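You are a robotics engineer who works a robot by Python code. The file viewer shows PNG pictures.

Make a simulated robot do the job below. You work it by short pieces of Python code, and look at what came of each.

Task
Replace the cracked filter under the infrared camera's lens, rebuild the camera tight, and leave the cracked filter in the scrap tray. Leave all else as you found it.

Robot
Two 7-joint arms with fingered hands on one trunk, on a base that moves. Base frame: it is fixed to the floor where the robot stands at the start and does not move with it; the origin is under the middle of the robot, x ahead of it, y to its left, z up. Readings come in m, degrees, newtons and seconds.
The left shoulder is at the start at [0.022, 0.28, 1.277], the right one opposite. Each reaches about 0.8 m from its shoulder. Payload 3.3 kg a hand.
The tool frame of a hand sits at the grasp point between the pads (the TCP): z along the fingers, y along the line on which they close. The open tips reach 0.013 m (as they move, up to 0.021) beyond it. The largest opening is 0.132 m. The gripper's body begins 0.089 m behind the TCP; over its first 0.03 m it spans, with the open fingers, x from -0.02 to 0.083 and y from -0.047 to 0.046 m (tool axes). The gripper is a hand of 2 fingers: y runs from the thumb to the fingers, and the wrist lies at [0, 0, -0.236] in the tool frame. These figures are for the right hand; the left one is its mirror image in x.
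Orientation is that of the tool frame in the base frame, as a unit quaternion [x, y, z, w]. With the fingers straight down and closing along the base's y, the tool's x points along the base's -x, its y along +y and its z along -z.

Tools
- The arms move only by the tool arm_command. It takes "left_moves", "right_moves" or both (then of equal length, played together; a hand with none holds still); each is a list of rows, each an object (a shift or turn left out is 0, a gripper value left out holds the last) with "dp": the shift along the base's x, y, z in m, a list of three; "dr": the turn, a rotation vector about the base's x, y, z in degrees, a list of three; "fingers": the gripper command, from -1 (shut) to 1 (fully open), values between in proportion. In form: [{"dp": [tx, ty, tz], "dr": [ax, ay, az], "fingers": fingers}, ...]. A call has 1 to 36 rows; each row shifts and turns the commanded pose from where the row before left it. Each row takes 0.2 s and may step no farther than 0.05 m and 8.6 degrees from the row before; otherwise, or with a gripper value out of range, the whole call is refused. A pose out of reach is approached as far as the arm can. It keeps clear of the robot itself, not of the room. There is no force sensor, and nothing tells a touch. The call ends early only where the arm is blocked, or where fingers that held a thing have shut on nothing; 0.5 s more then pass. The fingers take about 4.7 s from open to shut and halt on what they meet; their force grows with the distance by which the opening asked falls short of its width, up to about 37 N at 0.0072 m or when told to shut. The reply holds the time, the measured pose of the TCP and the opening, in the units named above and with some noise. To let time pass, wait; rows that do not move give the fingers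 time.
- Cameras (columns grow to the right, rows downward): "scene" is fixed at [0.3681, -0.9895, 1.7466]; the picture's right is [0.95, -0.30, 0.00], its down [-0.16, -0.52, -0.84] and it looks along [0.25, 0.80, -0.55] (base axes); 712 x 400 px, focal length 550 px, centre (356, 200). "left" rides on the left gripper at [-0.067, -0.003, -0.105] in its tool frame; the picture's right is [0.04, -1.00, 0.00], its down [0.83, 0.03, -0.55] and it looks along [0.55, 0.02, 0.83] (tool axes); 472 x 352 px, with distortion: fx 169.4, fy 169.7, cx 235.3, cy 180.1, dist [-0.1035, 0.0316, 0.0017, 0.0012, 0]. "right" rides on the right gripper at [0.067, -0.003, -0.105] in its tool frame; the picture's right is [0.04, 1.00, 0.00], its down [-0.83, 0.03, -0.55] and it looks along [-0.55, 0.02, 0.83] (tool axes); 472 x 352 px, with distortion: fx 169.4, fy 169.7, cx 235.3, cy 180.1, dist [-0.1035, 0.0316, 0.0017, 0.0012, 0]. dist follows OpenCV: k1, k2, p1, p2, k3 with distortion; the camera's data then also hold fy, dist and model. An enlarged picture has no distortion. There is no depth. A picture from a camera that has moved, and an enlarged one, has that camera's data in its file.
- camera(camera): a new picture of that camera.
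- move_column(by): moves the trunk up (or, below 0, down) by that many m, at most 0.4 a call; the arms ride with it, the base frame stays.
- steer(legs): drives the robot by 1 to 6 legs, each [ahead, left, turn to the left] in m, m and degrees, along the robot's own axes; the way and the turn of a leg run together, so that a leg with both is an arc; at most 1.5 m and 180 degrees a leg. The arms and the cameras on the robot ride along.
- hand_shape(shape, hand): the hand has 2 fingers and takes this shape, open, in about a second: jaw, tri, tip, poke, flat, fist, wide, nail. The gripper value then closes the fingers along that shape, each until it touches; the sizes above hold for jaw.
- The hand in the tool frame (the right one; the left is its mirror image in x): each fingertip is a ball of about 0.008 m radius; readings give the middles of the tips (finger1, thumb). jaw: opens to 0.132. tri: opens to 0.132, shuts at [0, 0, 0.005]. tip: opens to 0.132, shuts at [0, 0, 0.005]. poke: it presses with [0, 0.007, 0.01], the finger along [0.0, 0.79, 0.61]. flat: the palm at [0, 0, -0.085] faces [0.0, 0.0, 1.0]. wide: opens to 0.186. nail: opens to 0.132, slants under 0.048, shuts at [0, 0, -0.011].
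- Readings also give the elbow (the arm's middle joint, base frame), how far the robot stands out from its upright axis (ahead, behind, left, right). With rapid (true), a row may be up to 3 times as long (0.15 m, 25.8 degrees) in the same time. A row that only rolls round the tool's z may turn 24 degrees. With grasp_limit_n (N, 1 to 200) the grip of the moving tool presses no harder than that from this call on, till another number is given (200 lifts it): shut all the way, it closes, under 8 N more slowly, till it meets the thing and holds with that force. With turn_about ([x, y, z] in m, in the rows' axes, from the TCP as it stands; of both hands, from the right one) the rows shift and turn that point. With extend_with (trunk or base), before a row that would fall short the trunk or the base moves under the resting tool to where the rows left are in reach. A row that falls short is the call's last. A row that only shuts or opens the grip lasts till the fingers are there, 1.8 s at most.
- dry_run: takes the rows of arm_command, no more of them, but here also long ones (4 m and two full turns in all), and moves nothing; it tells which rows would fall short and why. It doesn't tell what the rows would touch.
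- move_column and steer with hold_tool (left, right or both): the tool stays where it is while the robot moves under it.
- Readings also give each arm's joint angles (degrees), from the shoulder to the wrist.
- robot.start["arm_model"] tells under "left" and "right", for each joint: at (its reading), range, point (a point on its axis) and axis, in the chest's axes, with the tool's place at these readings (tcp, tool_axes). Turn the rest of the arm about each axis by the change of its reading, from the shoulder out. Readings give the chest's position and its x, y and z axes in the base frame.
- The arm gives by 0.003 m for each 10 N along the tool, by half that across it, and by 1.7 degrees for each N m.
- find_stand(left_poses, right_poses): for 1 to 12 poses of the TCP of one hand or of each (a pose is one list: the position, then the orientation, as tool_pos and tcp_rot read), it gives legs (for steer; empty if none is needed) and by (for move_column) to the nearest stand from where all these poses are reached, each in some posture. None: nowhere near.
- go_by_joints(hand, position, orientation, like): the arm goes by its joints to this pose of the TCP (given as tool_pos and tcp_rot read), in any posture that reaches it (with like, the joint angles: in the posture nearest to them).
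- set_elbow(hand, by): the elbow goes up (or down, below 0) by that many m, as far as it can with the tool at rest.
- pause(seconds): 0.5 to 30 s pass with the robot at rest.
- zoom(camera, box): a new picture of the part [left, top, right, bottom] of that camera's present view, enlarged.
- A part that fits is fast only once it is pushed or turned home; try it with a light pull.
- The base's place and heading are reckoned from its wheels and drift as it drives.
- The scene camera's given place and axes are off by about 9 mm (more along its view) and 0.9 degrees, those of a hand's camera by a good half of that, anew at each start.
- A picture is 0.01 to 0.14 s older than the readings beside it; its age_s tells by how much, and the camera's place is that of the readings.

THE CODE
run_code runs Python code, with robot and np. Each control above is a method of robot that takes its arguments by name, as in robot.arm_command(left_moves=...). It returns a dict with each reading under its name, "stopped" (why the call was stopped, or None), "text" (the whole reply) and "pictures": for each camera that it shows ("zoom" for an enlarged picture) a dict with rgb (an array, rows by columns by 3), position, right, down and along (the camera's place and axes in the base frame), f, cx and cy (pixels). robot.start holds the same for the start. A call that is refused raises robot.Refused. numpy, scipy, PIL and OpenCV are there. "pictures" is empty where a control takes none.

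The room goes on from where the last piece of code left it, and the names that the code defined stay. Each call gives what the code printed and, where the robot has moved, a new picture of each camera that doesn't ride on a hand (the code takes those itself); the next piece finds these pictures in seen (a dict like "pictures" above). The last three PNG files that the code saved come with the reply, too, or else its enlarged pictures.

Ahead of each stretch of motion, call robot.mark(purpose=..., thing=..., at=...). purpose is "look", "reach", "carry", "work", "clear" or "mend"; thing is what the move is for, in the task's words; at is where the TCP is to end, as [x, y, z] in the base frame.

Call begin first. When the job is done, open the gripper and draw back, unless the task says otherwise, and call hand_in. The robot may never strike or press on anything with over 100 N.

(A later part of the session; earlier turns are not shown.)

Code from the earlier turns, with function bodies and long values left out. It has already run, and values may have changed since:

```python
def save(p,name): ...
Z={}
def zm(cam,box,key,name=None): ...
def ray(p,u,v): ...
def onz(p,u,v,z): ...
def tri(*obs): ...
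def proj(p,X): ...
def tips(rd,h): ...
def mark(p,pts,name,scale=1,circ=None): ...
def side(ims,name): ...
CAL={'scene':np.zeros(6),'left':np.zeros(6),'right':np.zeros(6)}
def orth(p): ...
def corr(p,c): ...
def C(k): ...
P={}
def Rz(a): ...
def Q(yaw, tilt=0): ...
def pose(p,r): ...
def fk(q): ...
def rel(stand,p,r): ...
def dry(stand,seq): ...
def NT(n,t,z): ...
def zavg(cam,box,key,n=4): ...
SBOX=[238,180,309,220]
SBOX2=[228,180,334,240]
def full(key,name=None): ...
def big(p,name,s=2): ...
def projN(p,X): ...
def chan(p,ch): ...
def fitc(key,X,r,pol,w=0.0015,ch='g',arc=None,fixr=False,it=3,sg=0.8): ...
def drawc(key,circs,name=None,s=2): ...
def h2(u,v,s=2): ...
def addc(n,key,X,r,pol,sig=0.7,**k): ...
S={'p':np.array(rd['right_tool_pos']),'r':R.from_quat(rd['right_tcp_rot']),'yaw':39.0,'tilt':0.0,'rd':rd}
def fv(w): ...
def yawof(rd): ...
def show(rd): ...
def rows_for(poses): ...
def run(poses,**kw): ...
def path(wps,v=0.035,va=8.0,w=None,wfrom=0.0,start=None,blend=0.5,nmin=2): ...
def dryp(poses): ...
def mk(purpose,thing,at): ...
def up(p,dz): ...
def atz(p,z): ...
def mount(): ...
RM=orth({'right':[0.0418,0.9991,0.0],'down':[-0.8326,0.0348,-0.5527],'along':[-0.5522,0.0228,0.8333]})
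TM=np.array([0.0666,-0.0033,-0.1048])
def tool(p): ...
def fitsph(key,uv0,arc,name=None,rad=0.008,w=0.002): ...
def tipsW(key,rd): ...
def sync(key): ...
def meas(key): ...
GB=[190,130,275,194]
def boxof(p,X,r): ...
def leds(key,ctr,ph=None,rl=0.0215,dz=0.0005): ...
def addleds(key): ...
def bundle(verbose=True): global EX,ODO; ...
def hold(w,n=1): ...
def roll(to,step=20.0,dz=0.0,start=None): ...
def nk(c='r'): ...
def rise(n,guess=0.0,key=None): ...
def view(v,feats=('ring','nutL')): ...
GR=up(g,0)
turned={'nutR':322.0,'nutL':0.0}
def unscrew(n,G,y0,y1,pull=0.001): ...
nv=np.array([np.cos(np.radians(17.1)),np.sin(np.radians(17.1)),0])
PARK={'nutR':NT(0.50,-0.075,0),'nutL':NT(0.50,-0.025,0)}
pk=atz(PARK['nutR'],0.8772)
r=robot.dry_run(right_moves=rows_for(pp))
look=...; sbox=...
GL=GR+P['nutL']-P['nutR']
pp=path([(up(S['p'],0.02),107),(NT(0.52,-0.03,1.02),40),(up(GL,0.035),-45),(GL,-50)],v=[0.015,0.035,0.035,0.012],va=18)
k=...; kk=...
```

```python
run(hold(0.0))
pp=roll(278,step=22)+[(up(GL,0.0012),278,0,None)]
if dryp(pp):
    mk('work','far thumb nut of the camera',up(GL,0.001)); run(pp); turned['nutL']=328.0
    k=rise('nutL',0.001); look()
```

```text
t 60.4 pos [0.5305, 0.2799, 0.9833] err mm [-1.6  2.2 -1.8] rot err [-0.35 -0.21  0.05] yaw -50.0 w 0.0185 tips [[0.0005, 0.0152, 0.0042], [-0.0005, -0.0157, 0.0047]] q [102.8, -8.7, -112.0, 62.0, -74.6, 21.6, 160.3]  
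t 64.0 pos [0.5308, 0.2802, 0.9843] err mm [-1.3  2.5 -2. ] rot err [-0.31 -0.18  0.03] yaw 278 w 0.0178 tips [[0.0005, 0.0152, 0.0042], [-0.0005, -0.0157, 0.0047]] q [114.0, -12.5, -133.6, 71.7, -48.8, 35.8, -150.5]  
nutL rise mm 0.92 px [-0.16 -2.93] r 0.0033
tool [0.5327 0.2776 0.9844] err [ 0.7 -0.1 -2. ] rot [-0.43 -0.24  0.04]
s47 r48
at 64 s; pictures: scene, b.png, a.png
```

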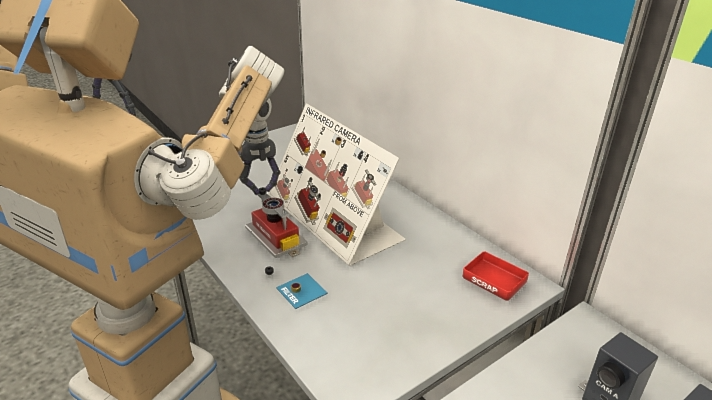

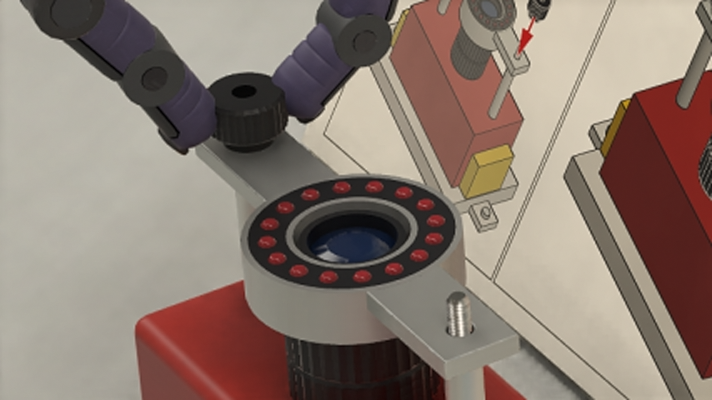

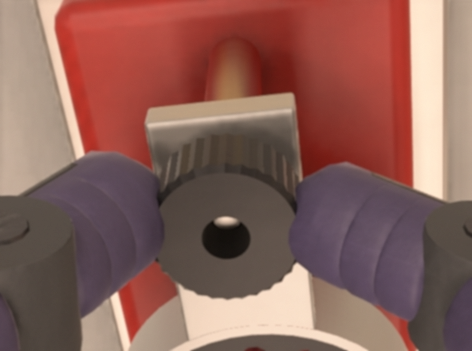

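```python
unscrew('nutL',GL,-52,284,pull=0.0003)
unscrew('nutL',GL,-52,284,pull=0.0003)
unscrew('nutL',GL,-52,284,pull=0.0015)
```

```text
t 69.8 pos [0.5298, 0.2796, 0.9845] err mm [-2.3  1.9 -1.6] rot err [-0.46 -0.16 -0.1 ] yaw -52 w 0.0187 tips [[0.0, 0.0176, 0.0035], [-0.0007, -0.0148, 0.0032]] q [102.4, -8.4, -110.6, 62.1, -75.7, 20.6, 162.0]  
t 73.6 pos [0.5306, 0.279, 0.9858] err mm [-1.5  1.3 -1.5] rot err [-0.19 -0.43  0.22] yaw 284 w 0.019 tips [[0.0003, 0.0155, 0.0036], [-0.0007, -0.0148, 0.0032]] q [114.0, -12.1, -132.8, 72.0, -49.5, 35.1, -156.9]  
expected rise 1.8444444444444446
nutL rise mm 1.86 px [-0.36 -5.94] r 0.00329
tool [0.5318 0.2788 0.9858] err [-0.2  1.1 -1.5] rot [-0.17 -0.36  0.04]
s49 r50
t 79.5 pos [0.5305, 0.2791, 0.9863] err mm [-1.6  1.4 -0.7] rot err [-0.25 -0.26  0.3 ] yaw -52 w 0.0197 tips [[0.0003, 0.0155, 0.0036], [-0.0002, -0.0166, 0.0026]] q [102.9, -8.4, -111.0, 62.3, -75.4, 21.0, 161.9]  
t 83.1 pos [0.5308, 0.2783, 0.9876] err mm [-1.3  0.6 -0.6] rot err [-0.1  -0.5   0.29] yaw 284 w 0.0193 tips [[0.0003, 0.0155, 0.0036], [-0.0005, -0.0161, 0.0039]] q [115.3, -12.7, -135.1, 73.2, -46.1, 36.2, -154.8]  
expected rise 2.7777777777777777
nutL rise mm 2.78 px [-0.65 -8.88] r 0.00326
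tool [0.532  0.2796 0.9878] err [-0.1  1.9 -0.4] rot [-0.09 -0.4   0.16]
s51 r52
t 89.0 pos [0.5303, 0.279, 0.9869] err mm [-1.8  1.3 -1. ] rot err [-0.1   0.05  0.3 ] yaw -52 w 0.0175 tips [[-0.0005, 0.0167, 0.0053], [-0.0009, -0.0154, 0.0046]] q [103.6, -8.2, -112.3, 63.4, -73.8, 22.2, 163.0]  
t 92.7 pos [0.5299, 0.2779, 0.9866] err mm [-2.2  0.2 -3.8] rot err [-0.21 -0.27  0.13] yaw 284 w 0.0164 tips [[-0.0005, 0.0167, 0.0053], [-0.0009, -0.0154, 0.0046]] q [114.6, -11.8, -133.0, 72.9, -48.8, 35.2, -156.2]  
expected rise 3.7111111111111112
nutL rise mm 3.73 px [ -0.95 -11.89] r 0.00326
tool [0.5322 0.2785 0.9888] err [ 0.1  0.8 -1.6] rot [-0.02 -0.15  0.1 ]
s53 r54
at 93 s; pictures: scene, b.png, a.png
```

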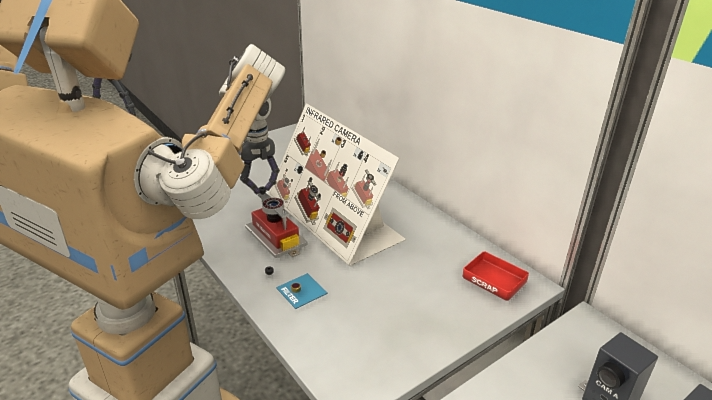

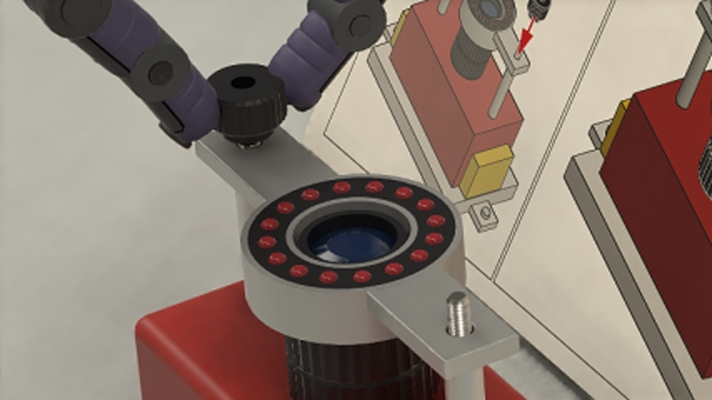

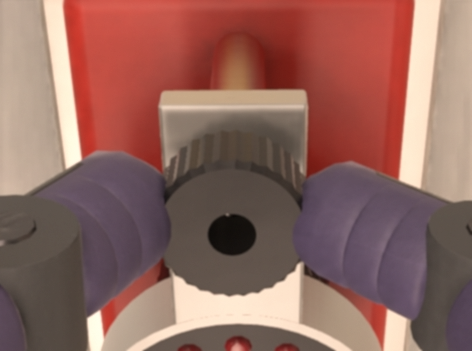

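```python
unscrew('nutL',GL,-15,278,pull=0.0015)
```

```text
t 97.8 pos [0.5324, 0.2782, 0.9883] err mm [ 0.3  0.5 -0.6] rot err [-0.16 -0.33  0.18] yaw -15 w 0.0178 tips [[0.0, 0.015, 0.005], [-0.0003, -0.016, 0.0033]] q [105.1, -8.5, -115.1, 64.7, -71.1, 24.0, 127.8]  
t 101.3 pos [0.5307, 0.2785, 0.9901] err mm [-1.4  0.8 -1.1] rot err [-0.23 -0.26  0.19] yaw 278 w 0.0174 tips [[-0.0002, 0.0161, 0.0046], [0.0002, -0.0146, 0.0042]] q [113.5, -11.4, -130.4, 71.7, -52.7, 34.4, -152.7]  
expected rise 4.525
nutL rise mm 6.2 px [ -4.21 -19.51] r 0.00334
tool [0.5315 0.2774 0.9902] err [-0.5 -0.3 -1. ] rot [-0.29 -0.27  0.18]
s55 r56
at 101 s; pictures: scene, b.png, a.png
```

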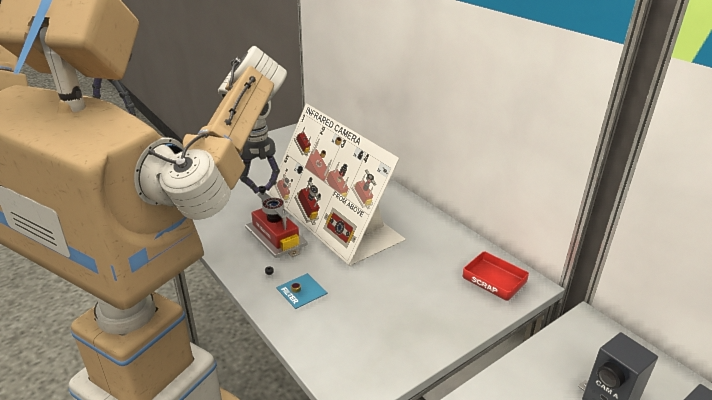

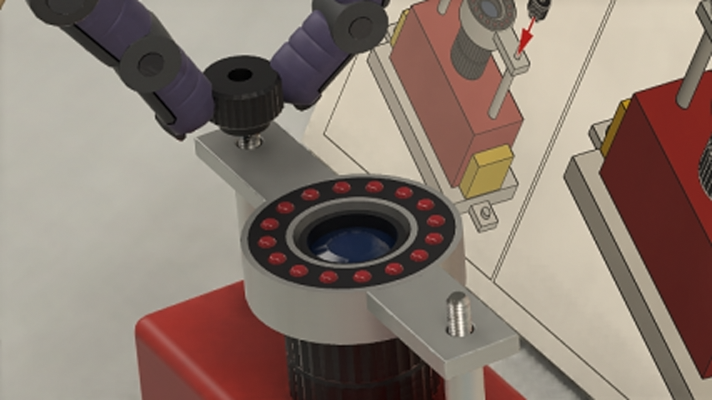

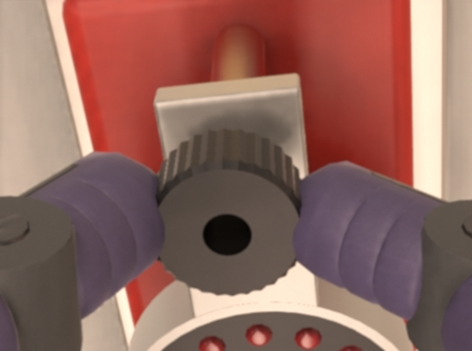

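```python
pk=NT(0.495,-0.028,0.8775)
pp=path([(up(S['p'],0.012),278),(up(S['p'],0.03),270),(NT(0.505,-0.015,0.995),170),(up(pk,0.02),107),(pk,107)],v=[0.006,0.02,0.03,0.028,0.008],va=18)
print(len(pp))
if dryp(pp):
    mk('carry','far thumb nut of the camera',pk); run(pp,rapid=True); look(pk)
```

```text
16
t 105.3 pos [0.4797, 0.1195, 0.8753] err mm [-1.7  0.7 -2.2] rot err [0.14 0.18 0.25] yaw 107.0 w 0.0171 tips [[-0.0002, 0.0161, 0.0046], [0.0, -0.0158, 0.004]] q [90.6, 14.3, -115.2, 113.3, -66.3, -9.7, 28.7]  
tool [0.4776 0.12   0.8747] err [-3.7  1.3 -2.8] rot [0.19 0.26 0.07]
s57 r58
at 105 s; pictures: scene, b.png, a.png
```

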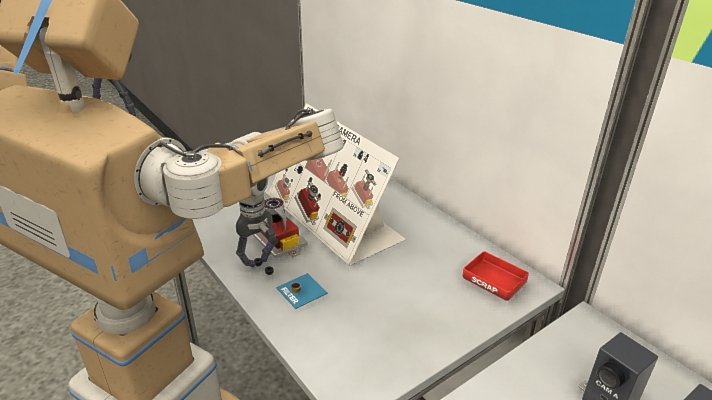

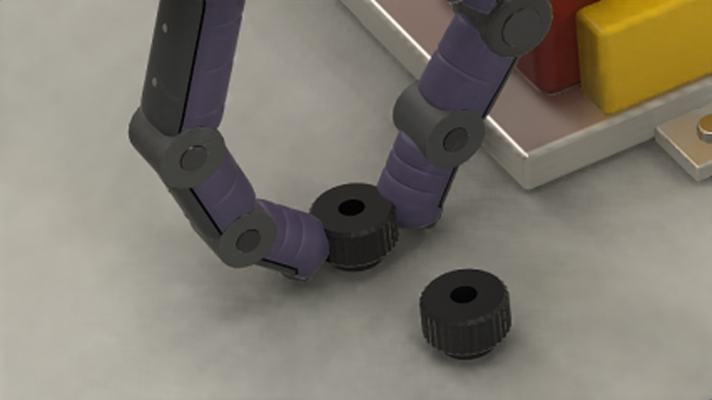

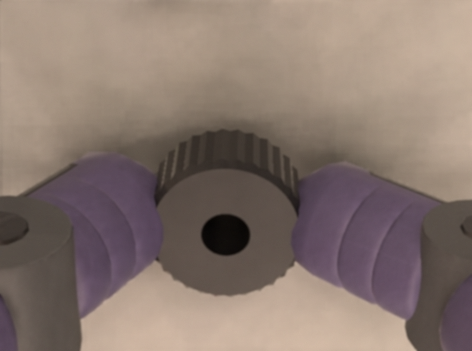

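```python
PARK['nutL']=S['p'].copy()
mk('clear','far thumb nut of the camera',up(S['p'],0.03))
run(hold(0.036))
CT=(GR+GL)/2; GBr=atz(CT,0.9685)
pp=path([(up(S['p'],0.02),107),(NT(0.505,-0.015,0.985),107),(up(GBr,0.04),107),(GBr,107)],v=[0.015,0.03,0.028,0.012],w=0.074,wfrom=0.2)
print(len(pp))
if dryp(pp):
    mk('reach','LED ring bridge of the camera',GBr); run(pp)
    k=nk('s'); big(zavg('scene',SBOX2,k,2),'b.png',1)
    BB=[152,85,312,225]
    kk=nk(); zavg('right',BB,kk,2); meas(kk); print(k,kk); big(kk,'a.png',2); full(nk(),'c.png')
```

```text
t 106.3 pos [0.4797, 0.12, 0.8752] err mm [-1.7  1.2 -2.3] rot err [0.14 0.18 0.25] yaw 107.0 w 0.0368 tips [[0.0001, 0.0259, 0.0052], [0.0004, -0.0269, 0.0032]] q [90.6, 14.2, -115.2, 113.2, -66.3, -9.7, 28.7]  
13
t 109.4 pos [0.5487, 0.2254, 0.9674] err mm [ 0.1  1.3 -1.1] rot err [0.14 0.18 0.25] yaw 107.0 w 0.0726 tips [[0.0, 0.0453, 0.0052], [-0.0003, -0.0449, 0.0039]] q [104.2, 4.1, -114.5, 82.9, -67.9, 16.4, 10.8]  
tool [0.5483 0.2247 0.9675] err [-0.3  0.7 -1. ] rot [0.1  0.21 0.15]
s59 r60
at 109 s; pictures: scene, b.png, a.png, c.png
```

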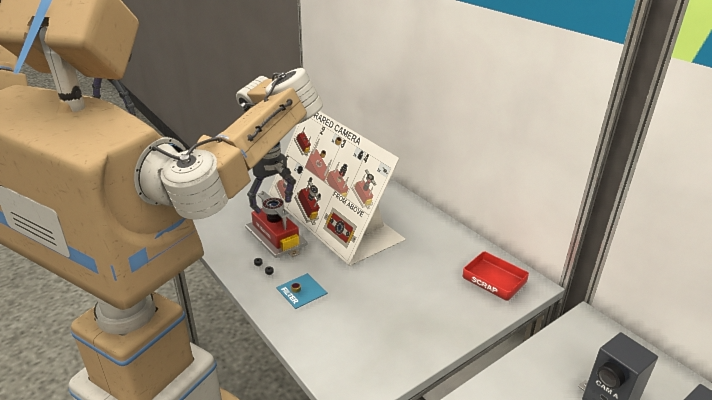

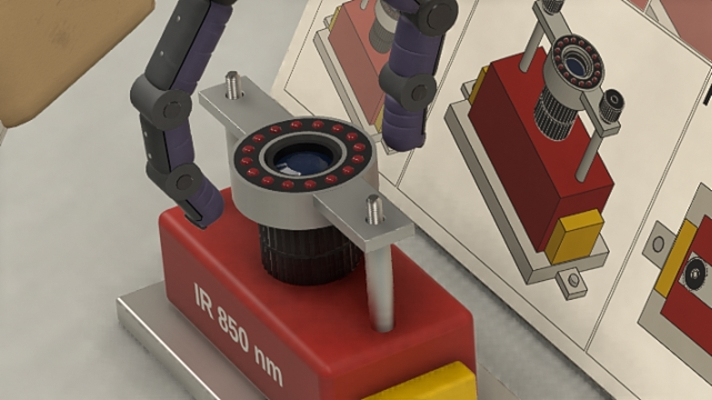

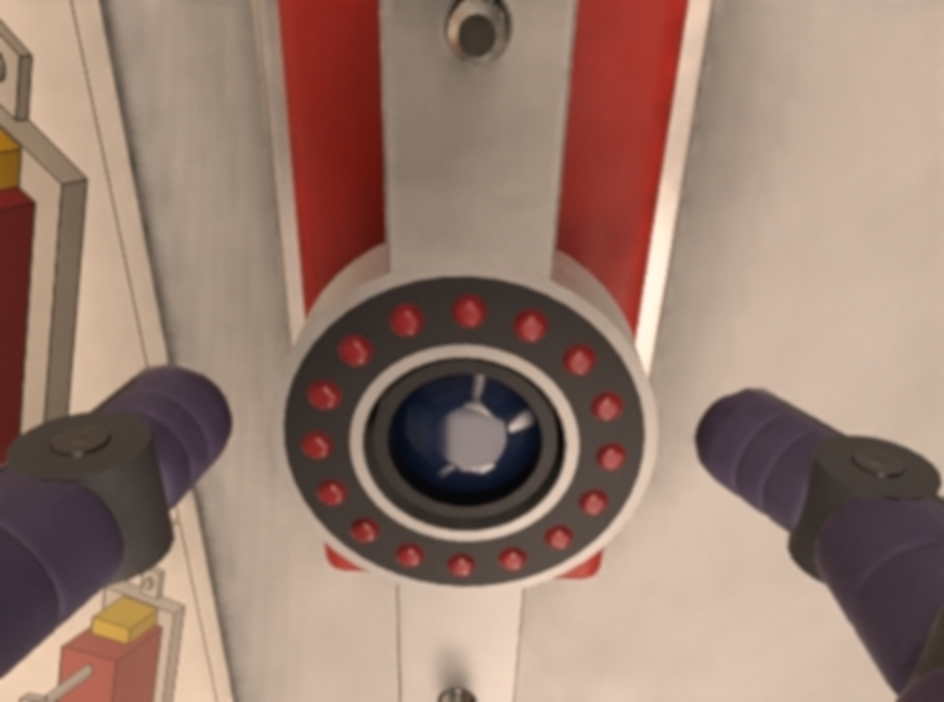

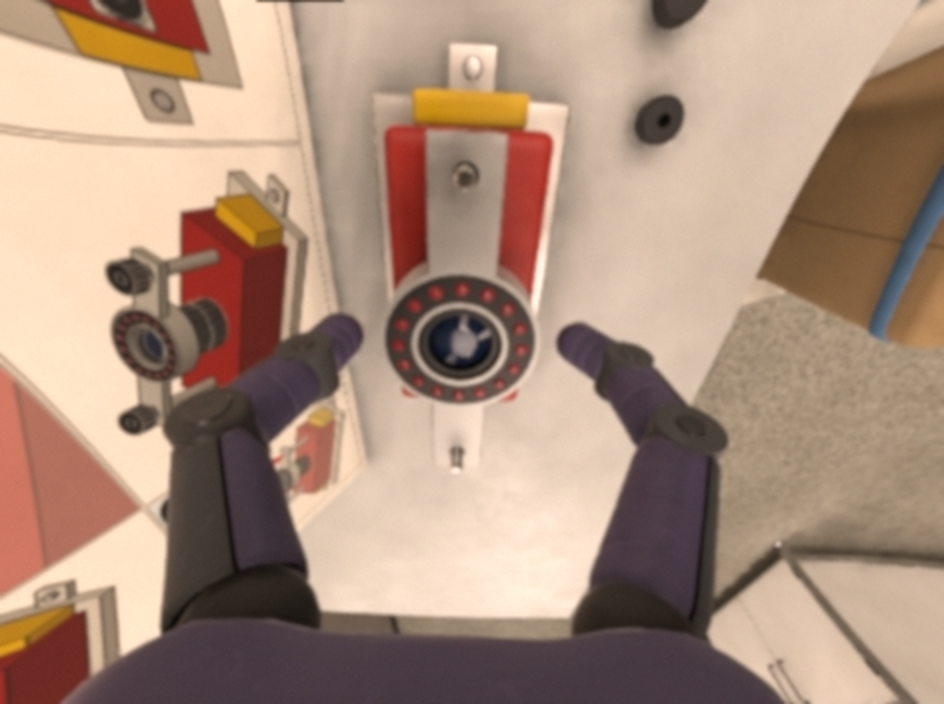

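```python
POSE={}
def Cc(key):
    p=dict(Z[key]); t,r=POSE[key]; M=r.as_matrix(); p['position']=t+M@TM; p['right'],p['down'],p['along']=(M@RM).T
    return corr(p,CAL['right'])
def hz(box,n=2):
    kk=nk(); zavg('right',box,kk,n); POSE[kk]=(S['p'].copy(),S['r']); return kk
def circ3(key,X,r,pol,quiet=False,**kw):
    p=Cc(key); X1,r1,uv,e=fitc(p,X,r,pol,**kw); X2=p['position']+(X1-p['position'])*r/r1; t,rr=POSE[key]
    if not quiet: print(key,'at',X2,'in tool mm',(rr.inv().apply(X2-t)*1000).round(2),'| on plane',X1,(rr.inv().apply(X1-t)*1000).round(2),'r',round(r1,5),'uv',uv.round(1),'e',round(e*1e3,3))
    return X2
POSE['r60']=(S['p'].copy(),S['r'])
circ3('r60',S['p'],0.027,1,w=0.002,it=5)
STB=[205,65,260,110]; STB2=[205,210,255,245]
kS0=hz(STB); kS0b=hz(STB2); print(kS0,kS0b)
run(hold(0.0),grasp_limit_n=20)
k1=hz(BB); circ3(k1,S['p'],0.027,1,w=0.002,it=5); kS1=hz(STB); kS1b=hz(STB2)
PB=NT(0.465,0.075,0.8765)
mk('carry','LED ring bridge of the camera',PB)
run(path([(up(GBr,0.016),107)],v=0.004))
k2=hz(BB); circ3(k2,S['p'],0.027,1,w=0.002,it=5); kS2=hz(STB); kS2b=hz(STB2)
side([big(k,None,1) for k in(kS0,kS2,kS2b)],'c.png'); big(k2,'a.png',2)
k=nk('s'); big(zavg('scene',SBOX,k,2),'b.png',2); print(k,k1,kS1,kS1b,k2,kS2,kS2b)
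```

```text
r60 at [0.5488 0.2237 0.9699] in tool mm [ 0.41 -0.06 -1.44] | on plane [0.5485 0.2246 0.9685] [-0.48 -0.09  0.  ] r 0.02737 uv [231.7 224.7] e 0.03
r62 r63
t 110.8 pos [0.5487, 0.2254, 0.9674] err mm [ 0.1  1.3 -1.1] rot err [0.14 0.18 0.25] yaw 107.0 w 0.052 tips [[0.0002, 0.0341, 0.0051], [0.0005, -0.0344, 0.0038]] q [104.2, 4.2, -114.5, 82.9, -67.9, 16.3, 10.9]  
r64 at [0.5485 0.2235 0.97  ] in tool mm [ 0.57  0.26 -1.47] | on plane [0.5483 0.2243 0.9685] [-0.32  0.24  0.  ] r 0.02738 uv [232.8 224.3] e 0.03
t 112.5 pos [0.5491, 0.226, 0.984] err mm [ 0.5  1.9 -0.5] rot err [0.14 0.18 0.25] yaw 107.0 w 0.0519 tips [[0.0002, 0.0341, 0.0051], [0.0005, -0.0344, 0.0038]] q [106.2, 4.5, -113.4, 83.5, -69.3, 17.9, 10.9]  
r67 at [0.5483 0.2234 0.986 ] in tool mm [ 0.62  0.46 -1.54] | on plane [0.5481 0.2243 0.9845] [-0.32  0.44  0.  ] r 0.0274 uv [233.5 224.3] e 0.031
s70 r64 r65 r66 r67 r68 r69
at 112 s; pictures: scene, c.png, a.png, b.png
```

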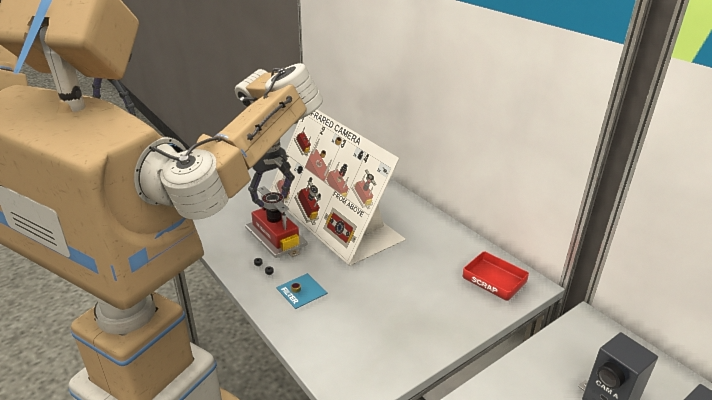

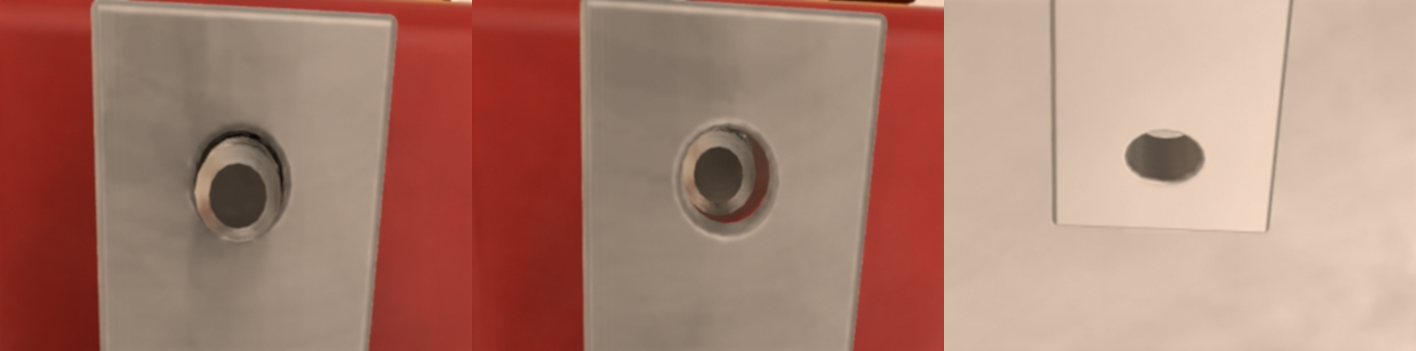

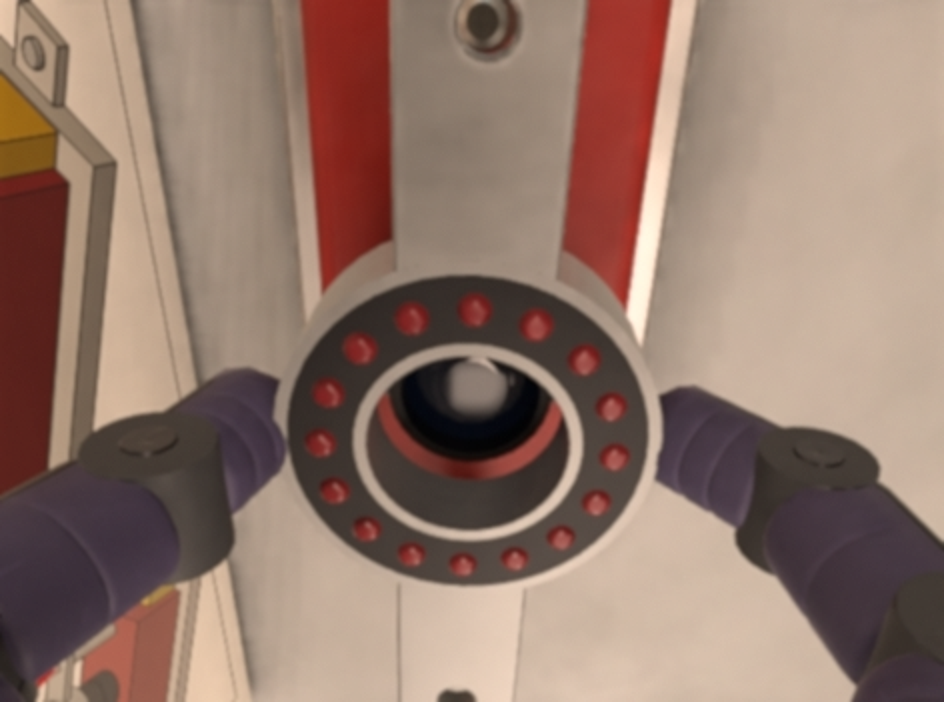

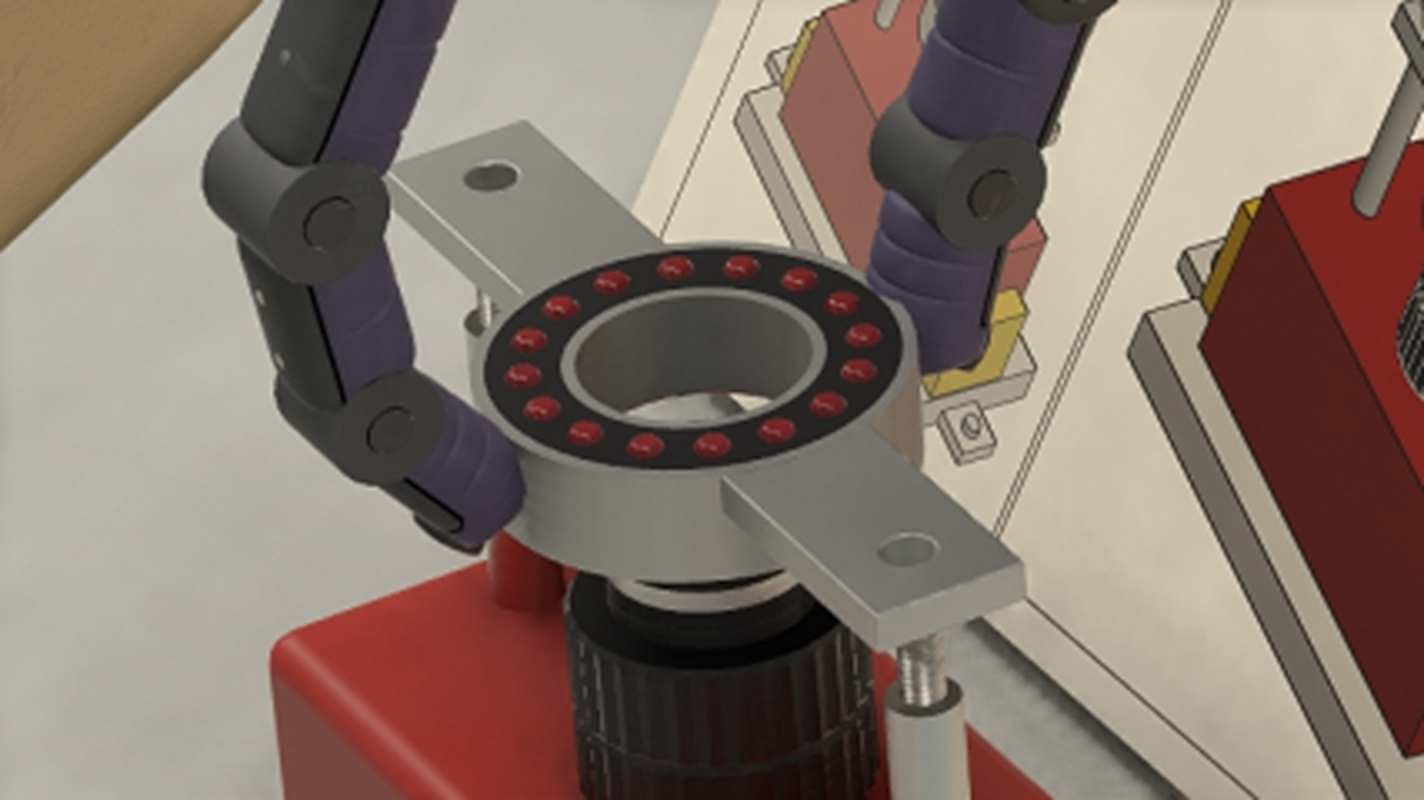

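```python
PB=NT(0.468,0.075,0.8757)
pp=path([(up(GBr,0.036),107),(atz(PB,0.995),107),(up(PB,0.02),107),(PB,107)],v=[0.012,0.025,0.028,0.008],blend=0.7)
print(len(pp))
if dryp(pp):
    mk('carry','LED ring bridge of the camera',PB); run(pp)
    k3=hz(BB); circ3(k3,S['p'],0.027,1,w=0.002,it=5); big(k3,'a.png',1)
    k=nk('s'); big(zavg('scene',sbox(PB,90),k,2),'b.png',1); print(k,k3)
```

```text
15
t 115.9 pos [0.423, 0.21, 0.8747] err mm [-2.3  0.7 -1. ] rot err [0.14 0.18 0.25] yaw 107.0 w 0.0518 tips [[0.0002, 0.0341, 0.0051], [0.0005, -0.0344, 0.0038]] q [93.6, -7.5, -118.4, 94.2, -60.8, 0.8, 32.9]  
r71 at [0.425  0.2086 0.8773] in tool mm [ 0.64  0.46 -1.59] | on plane [0.4247 0.2095 0.8757] [-0.33  0.44  0.  ] r 0.02741 uv [233.4 224.3] e 0.031
s72 r71
at 116 s; pictures: scene, a.png, b.png
```

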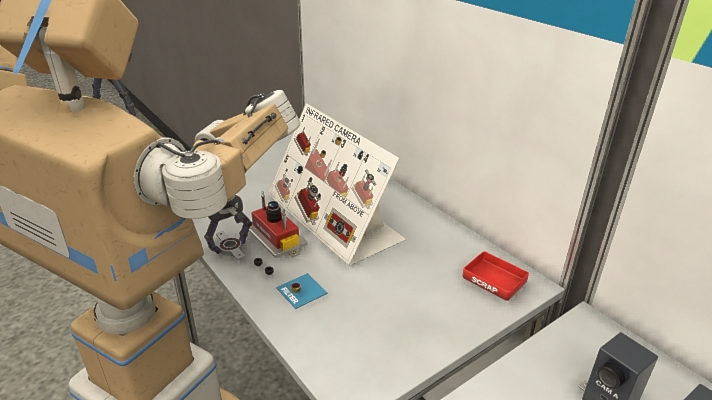

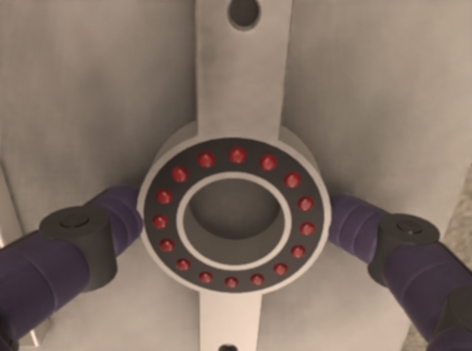

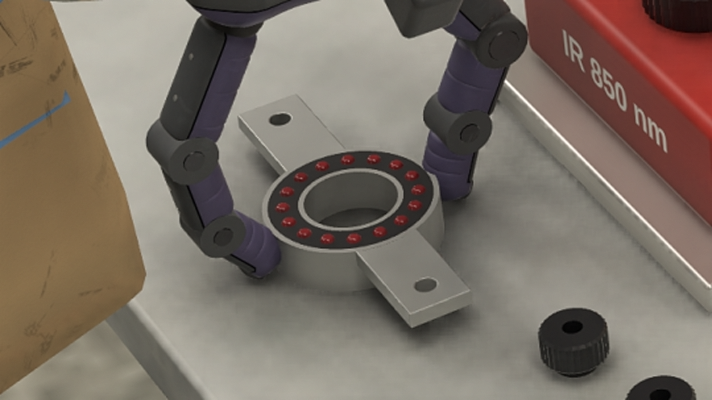

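```python
PARK['bridge']=S['p'].copy()
mk('clear','LED ring bridge of the camera',up(S['p'],0.03))
run(hold(0.072))
k4=hz(BB); circ3(k4,S['p'],0.027,1,w=0.002,it=5)
LBOX=[238,190,309,230]
zavg('scene',LBOX,'slens',5); print(k4)
cx=P['ring']
drawc('slens',[(atz(cx,0.967),0.014),(atz(cx,0.945),0.0195),(atz(cx,0.917),0.0195)],'b.png',2)
```

```text
t 117.0 pos [0.4227, 0.2095, 0.8746] err mm [-2.6  0.2 -1.1] rot err [0.14 0.18 0.25] yaw 107.0 w 0.0725 tips [[0.0001, 0.0437, 0.0052], [-0.0003, -0.0455, 0.005]] q [93.5, -7.4, -118.4, 94.3, -60.8, 0.8, 33.0]  
r73 at [0.4254 0.209  0.8772] in tool mm [ 0.29 -0.09 -1.47] | on plane [0.4252 0.2099 0.8757] [-0.62 -0.12  0.  ] r 0.02738 uv [231.6 225. ] e 0.03
r73
at 117 s; pictures: scene, b.png
```

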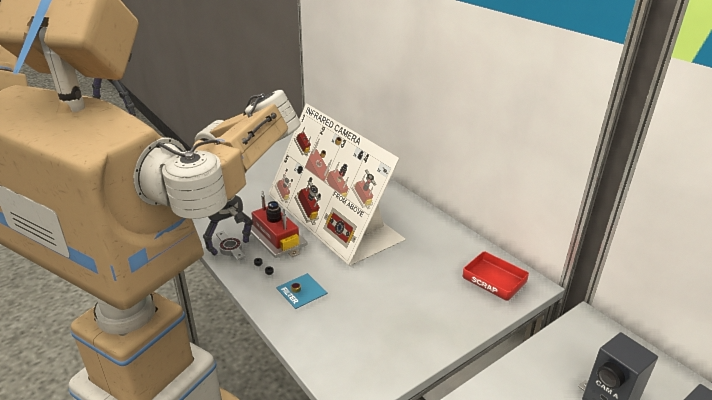

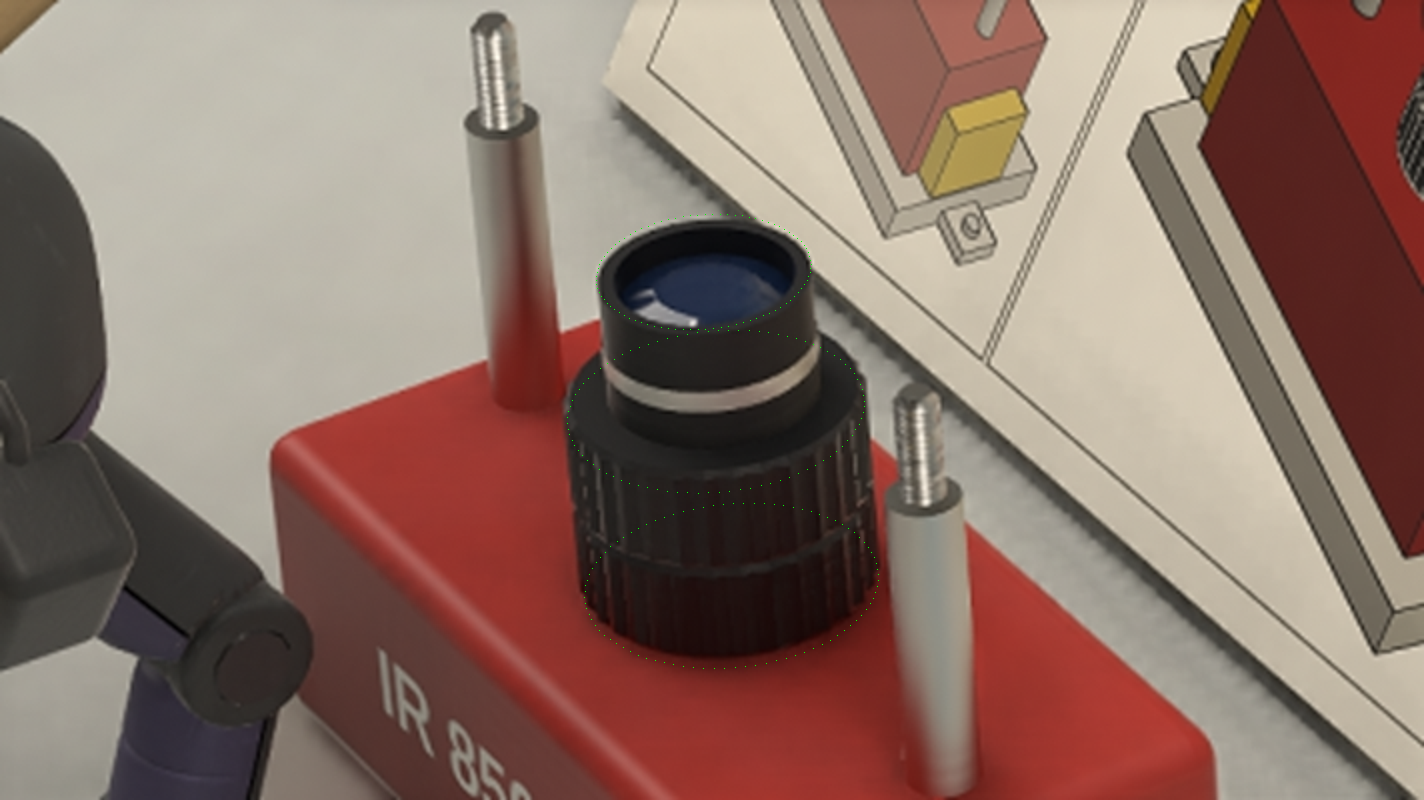

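```python
GLe=atz(CT,0.946)
pp=path([(up(S['p'],0.02),107),(NT(0.485,0.07,0.995),107),(atz(GLe,0.998),107),(GLe,107)],v=[0.015,0.03,0.028,0.013],w=0.056,wfrom=0.3,blend=0.7)
print(len(pp))
if dryp(pp):
    mk('reach','lens of the camera',GLe); run(pp)
    LB=[172,110,292,210]
    kL0=hz(LB); k=nk('s'); big(zavg('scene',LBOX,k,2),'b.png',1); print(kL0,k)
    X=circ3(kL0,atz(CT,0.968),0.0138,1,w=0.0015,it=4,arc=np.arange(20,200,4))
    drawc(Cc(kL0),[(X,0.0138),(up(X,-0.019),0.0195)],'a.png')
```

```text
14
t 120.2 pos [0.5466, 0.2257, 0.9451] err mm [-2.   1.6 -0.9] rot err [0.04 0.25 0.25] yaw 107.0 w 0.0558 tips [[0.0001, 0.0357, 0.0048], [0.0006, -0.0365, 0.004]] q [102.4, 3.1, -117.2, 82.1, -64.9, 15.3, 11.3]  
r74 s75
r74 at [0.55   0.2227 0.968 ] in tool mm [  1.69  -0.96 -22.  ] | on plane [0.55   0.2227 0.968 ] [  1.69  -0.96 -22.  ] r 0.0138 uv [220.5 277.8] e 0.026
at 120 s; pictures: scene, b.png, a.png
```

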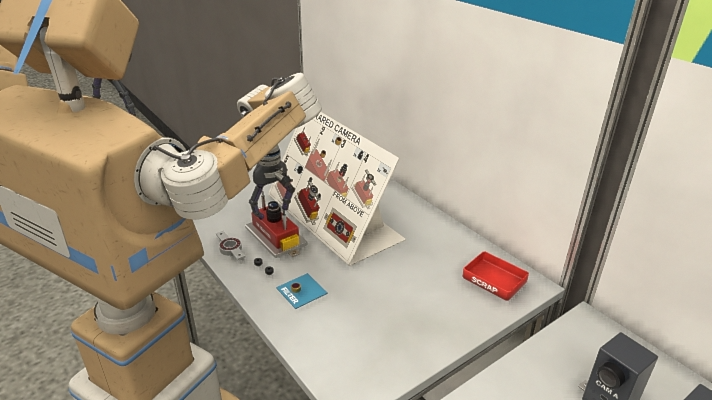

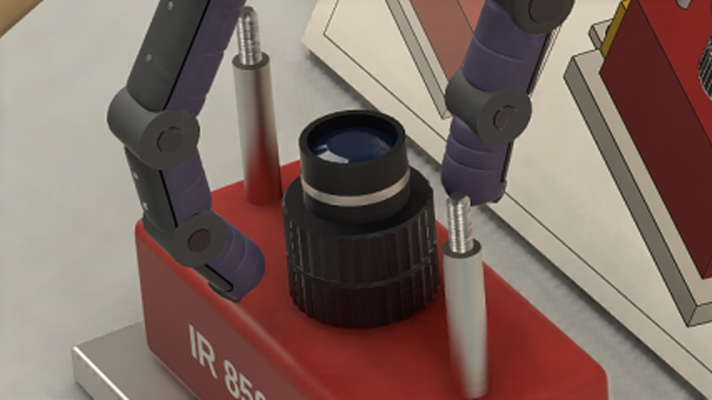

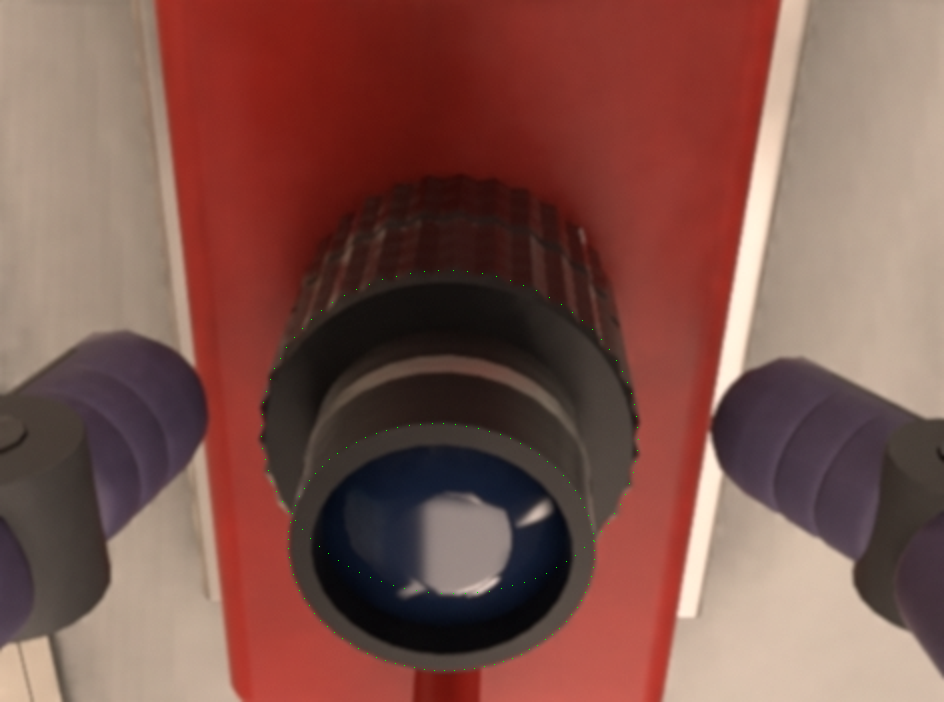

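```python
g=S['p']+S['r'].apply([0.0011,-0.001,0])
run([(g,107,0,0.048),(g,107,0,0.0)],grasp_limit_n=20)
def lens(k): return circ3(k,up(POSE[k][0],0.022),0.0138,1,w=0.0015,it=4,arc=np.arange(20,200,4))
kL1=hz(LB); lens(kL1); GLe=S['p'].copy()
def lrise(guess=0):
    k=nk('s'); zavg('scene',LBOX,k,3); X=atz(P['ring'],0.9665); arc=np.arange(40,170,4)
    _,r0_,uv0,_=fitc('slens',X,0.0138,1,arc=arc,fixr=True); _,r,uv,_=fitc(k,up(X,guess),0.0138,1,arc=arc,fixr=True,w=0.004,it=6)
    d=proj(C(k),up(X,0.001))-proj(C(k),X); print(k,'lens rise',((uv-uv0)@d/(d@d)).round(2),(uv-uv0).round(2)); big(k,'b.png',2); return k
lrise()
mk('work','lens of the camera',up(g,0.003))
run(path([(up(g,0.003),107)],v=0.002))
kL2=hz(LB); lens(kL2); big(kL2,'a.png',1); lrise(0.0015)
```

```text
t 121.7 pos [0.5479, 0.2252, 0.9447] err mm [-2.   1.9 -1.3] rot err [0.14 0.18 0.25] yaw 107 w 0.035 tips [[-0.0001, 0.0245, 0.0045], [-0.0001, -0.0249, 0.004]] q [102.3, 3.4, -117.3, 82.2, -64.8, 15.1, 11.1]  
r76 at [0.5498 0.223  0.9687] in tool mm [  0.35   0.13 -22.73] | on plane [0.5497 0.2235 0.968 ] [ -0.22   0.11 -22.  ] r 0.01392 uv [226.3 286.4] e 0.024
s77 lens rise -0.0 [-0.01  0.02]
t 122.5 pos [0.5471, 0.2229, 0.9442] err mm [-2.8 -0.4 -4.8] rot err [-0.05  0.32  0.25] yaw 107.0 w 0.0344 tips [[-0.0001, 0.0245, 0.0045], [-0.0001, -0.0249, 0.004]] q [102.4, 3.5, -117.1, 82.4, -64.9, 15.2, 11.2]  
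r78 at [0.5498 0.2231 0.971 ] in tool mm [  0.22   0.15 -21.98] | on plane [0.5498 0.2231 0.971 ] [  0.23   0.15 -22.  ] r 0.0138 uv [226.5 284.4] e 0.026
s79 lens rise -0.01 [-0.01  0.03]
at 123 s; pictures: scene, a.png, b.png
```

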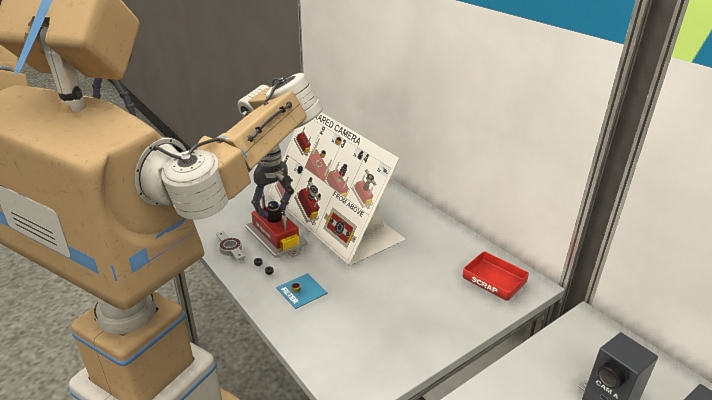

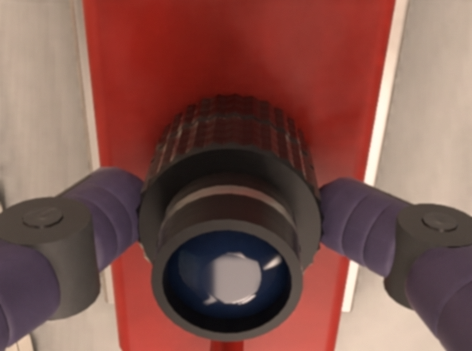

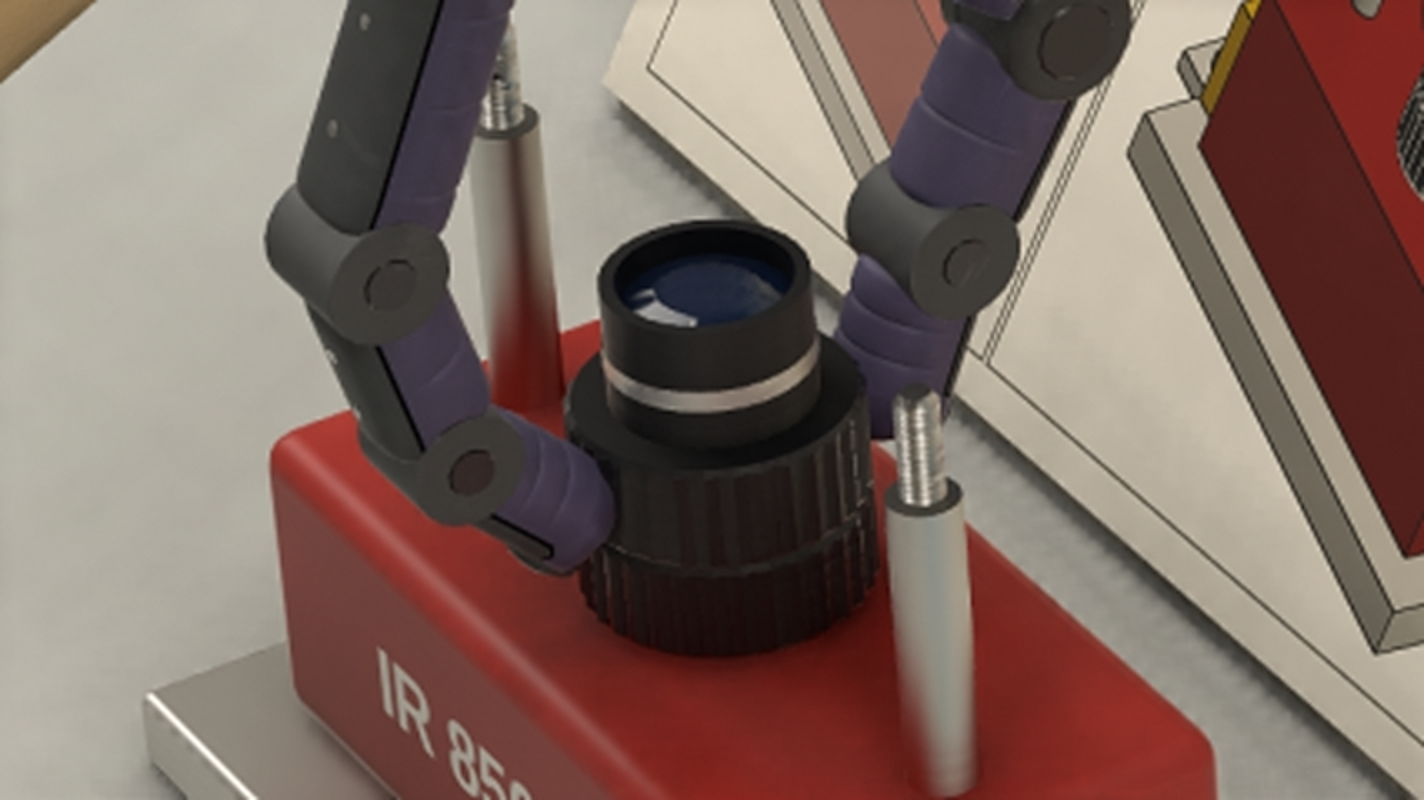

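```python
OFF=np.array([-0.001,0.0012,-0.0014])
def onplane(key,u,v,t,r,x):
    o,d=ray(C(key),u,v); M=r.as_matrix(); o=M.T@(o-t); d=M.T@d; return ((o+d*(x-o[0])/d[0])*1000).round(1)
t=atz(P['ring'],0.9450)
print('barrel grip',[onplane('s79',*h2(u,v),t,Q(107),0.0095) for u,v in((472,470),(390,286),(965,270),(419,470),(338,286),(1019,262))])
t=atz(P['nutR'],0.9839)
print('nut grip',[onplane('s8',u,v,t,Q(82),0.0095) for u,v in((322,273),(267,172),(560,237),(641,133),(297,273),(236,172),(591,232),(674,128))])
t=atz(P['ring'],0.9446)+[-0.0013,0.0008,0]
print('open56',[onplane('s75',u,v,t,Q(107),0.0095) for u,v in((199,240),(171,138),(504,119))])
big('s42','a.png',2)
```

```text
barrel grip [array([  9.5,  40.4, -11.7]), array([  9.5,  49. , -43.4]), array([  9.5, -33.5, -14.5]), array([  9.5,  47.8, -14.6]), array([  9.5,  56.2, -46.1]), array([  9.5, -41.6, -12.7])]
nut grip [array([  9.5,  33.7, -11.5]), array([  9.5,  44.8, -42.8]), array([  9.5, -26.2, -14.8]), array([  9.5, -48.1, -43.2]), array([  9.5,  39.9, -12.2]), array([  9.5,  52.3, -43.7]), array([  9.5, -34.1, -15.4]), array([  9.5, -56.4, -43.7])]
open56 [array([  9.5,  49.2, -13.7]), array([  9.5,  53.9, -46.9]), array([  9.5, -42. , -16.4])]
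at 123 s; pictures: a.png
```

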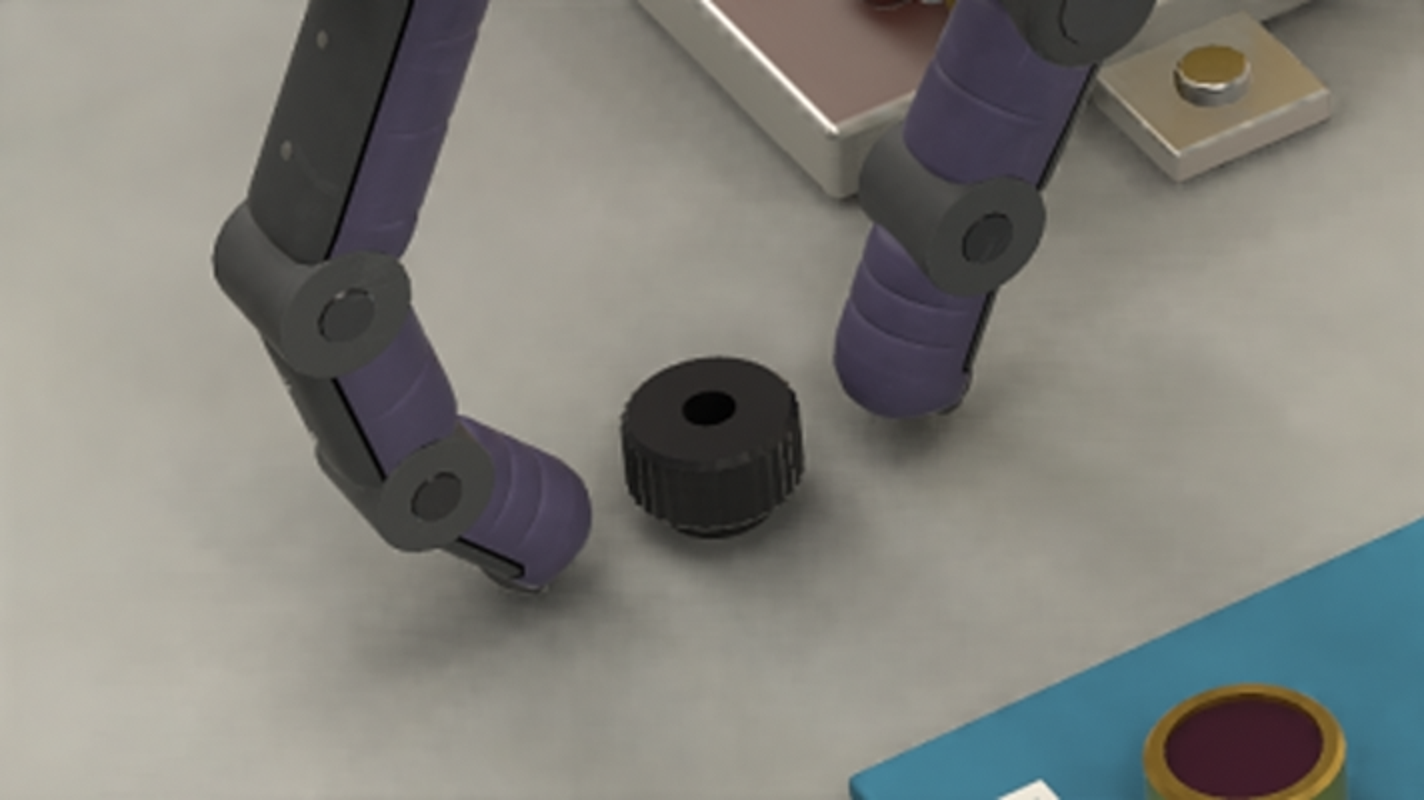

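```python
g1=up(GLe,0.001)
mk('work','lens of the camera',g1)
run([(g1,109,0,None)]+roll(162,step=8,start=(g1,109)))
kL3=hz(LB); circ3(kL3,up(S['p'],0.022),0.0138,1,w=0.0015,it=4,arc=np.arange(20,200,4)+55); big(kL3,'a.png',1); lrise(0.0)
```

```text
t 124.7 pos [0.548, 0.2262, 0.945] err mm [-1.9  2.9 -2. ] rot err [-0.19  0.26  0.28] yaw 162.0 w 0.0341 tips [[-0.0001, 0.0245, 0.0045], [-0.0001, -0.0249, 0.004]] q [108.0, 0.2, -127.7, 84.5, -53.7, 20.9, -38.0]  
r80 at [0.5505 0.2229 0.9692] in tool mm [  0.77   0.15 -22.23] | on plane [0.5504 0.223  0.969 ] [  0.6    0.15 -22.  ] r 0.01384 uv [226.6 282.8] e 0.028
s81 lens rise -0.4 [-7.5   1.94]
at 125 s; pictures: scene, a.png, b.png
```

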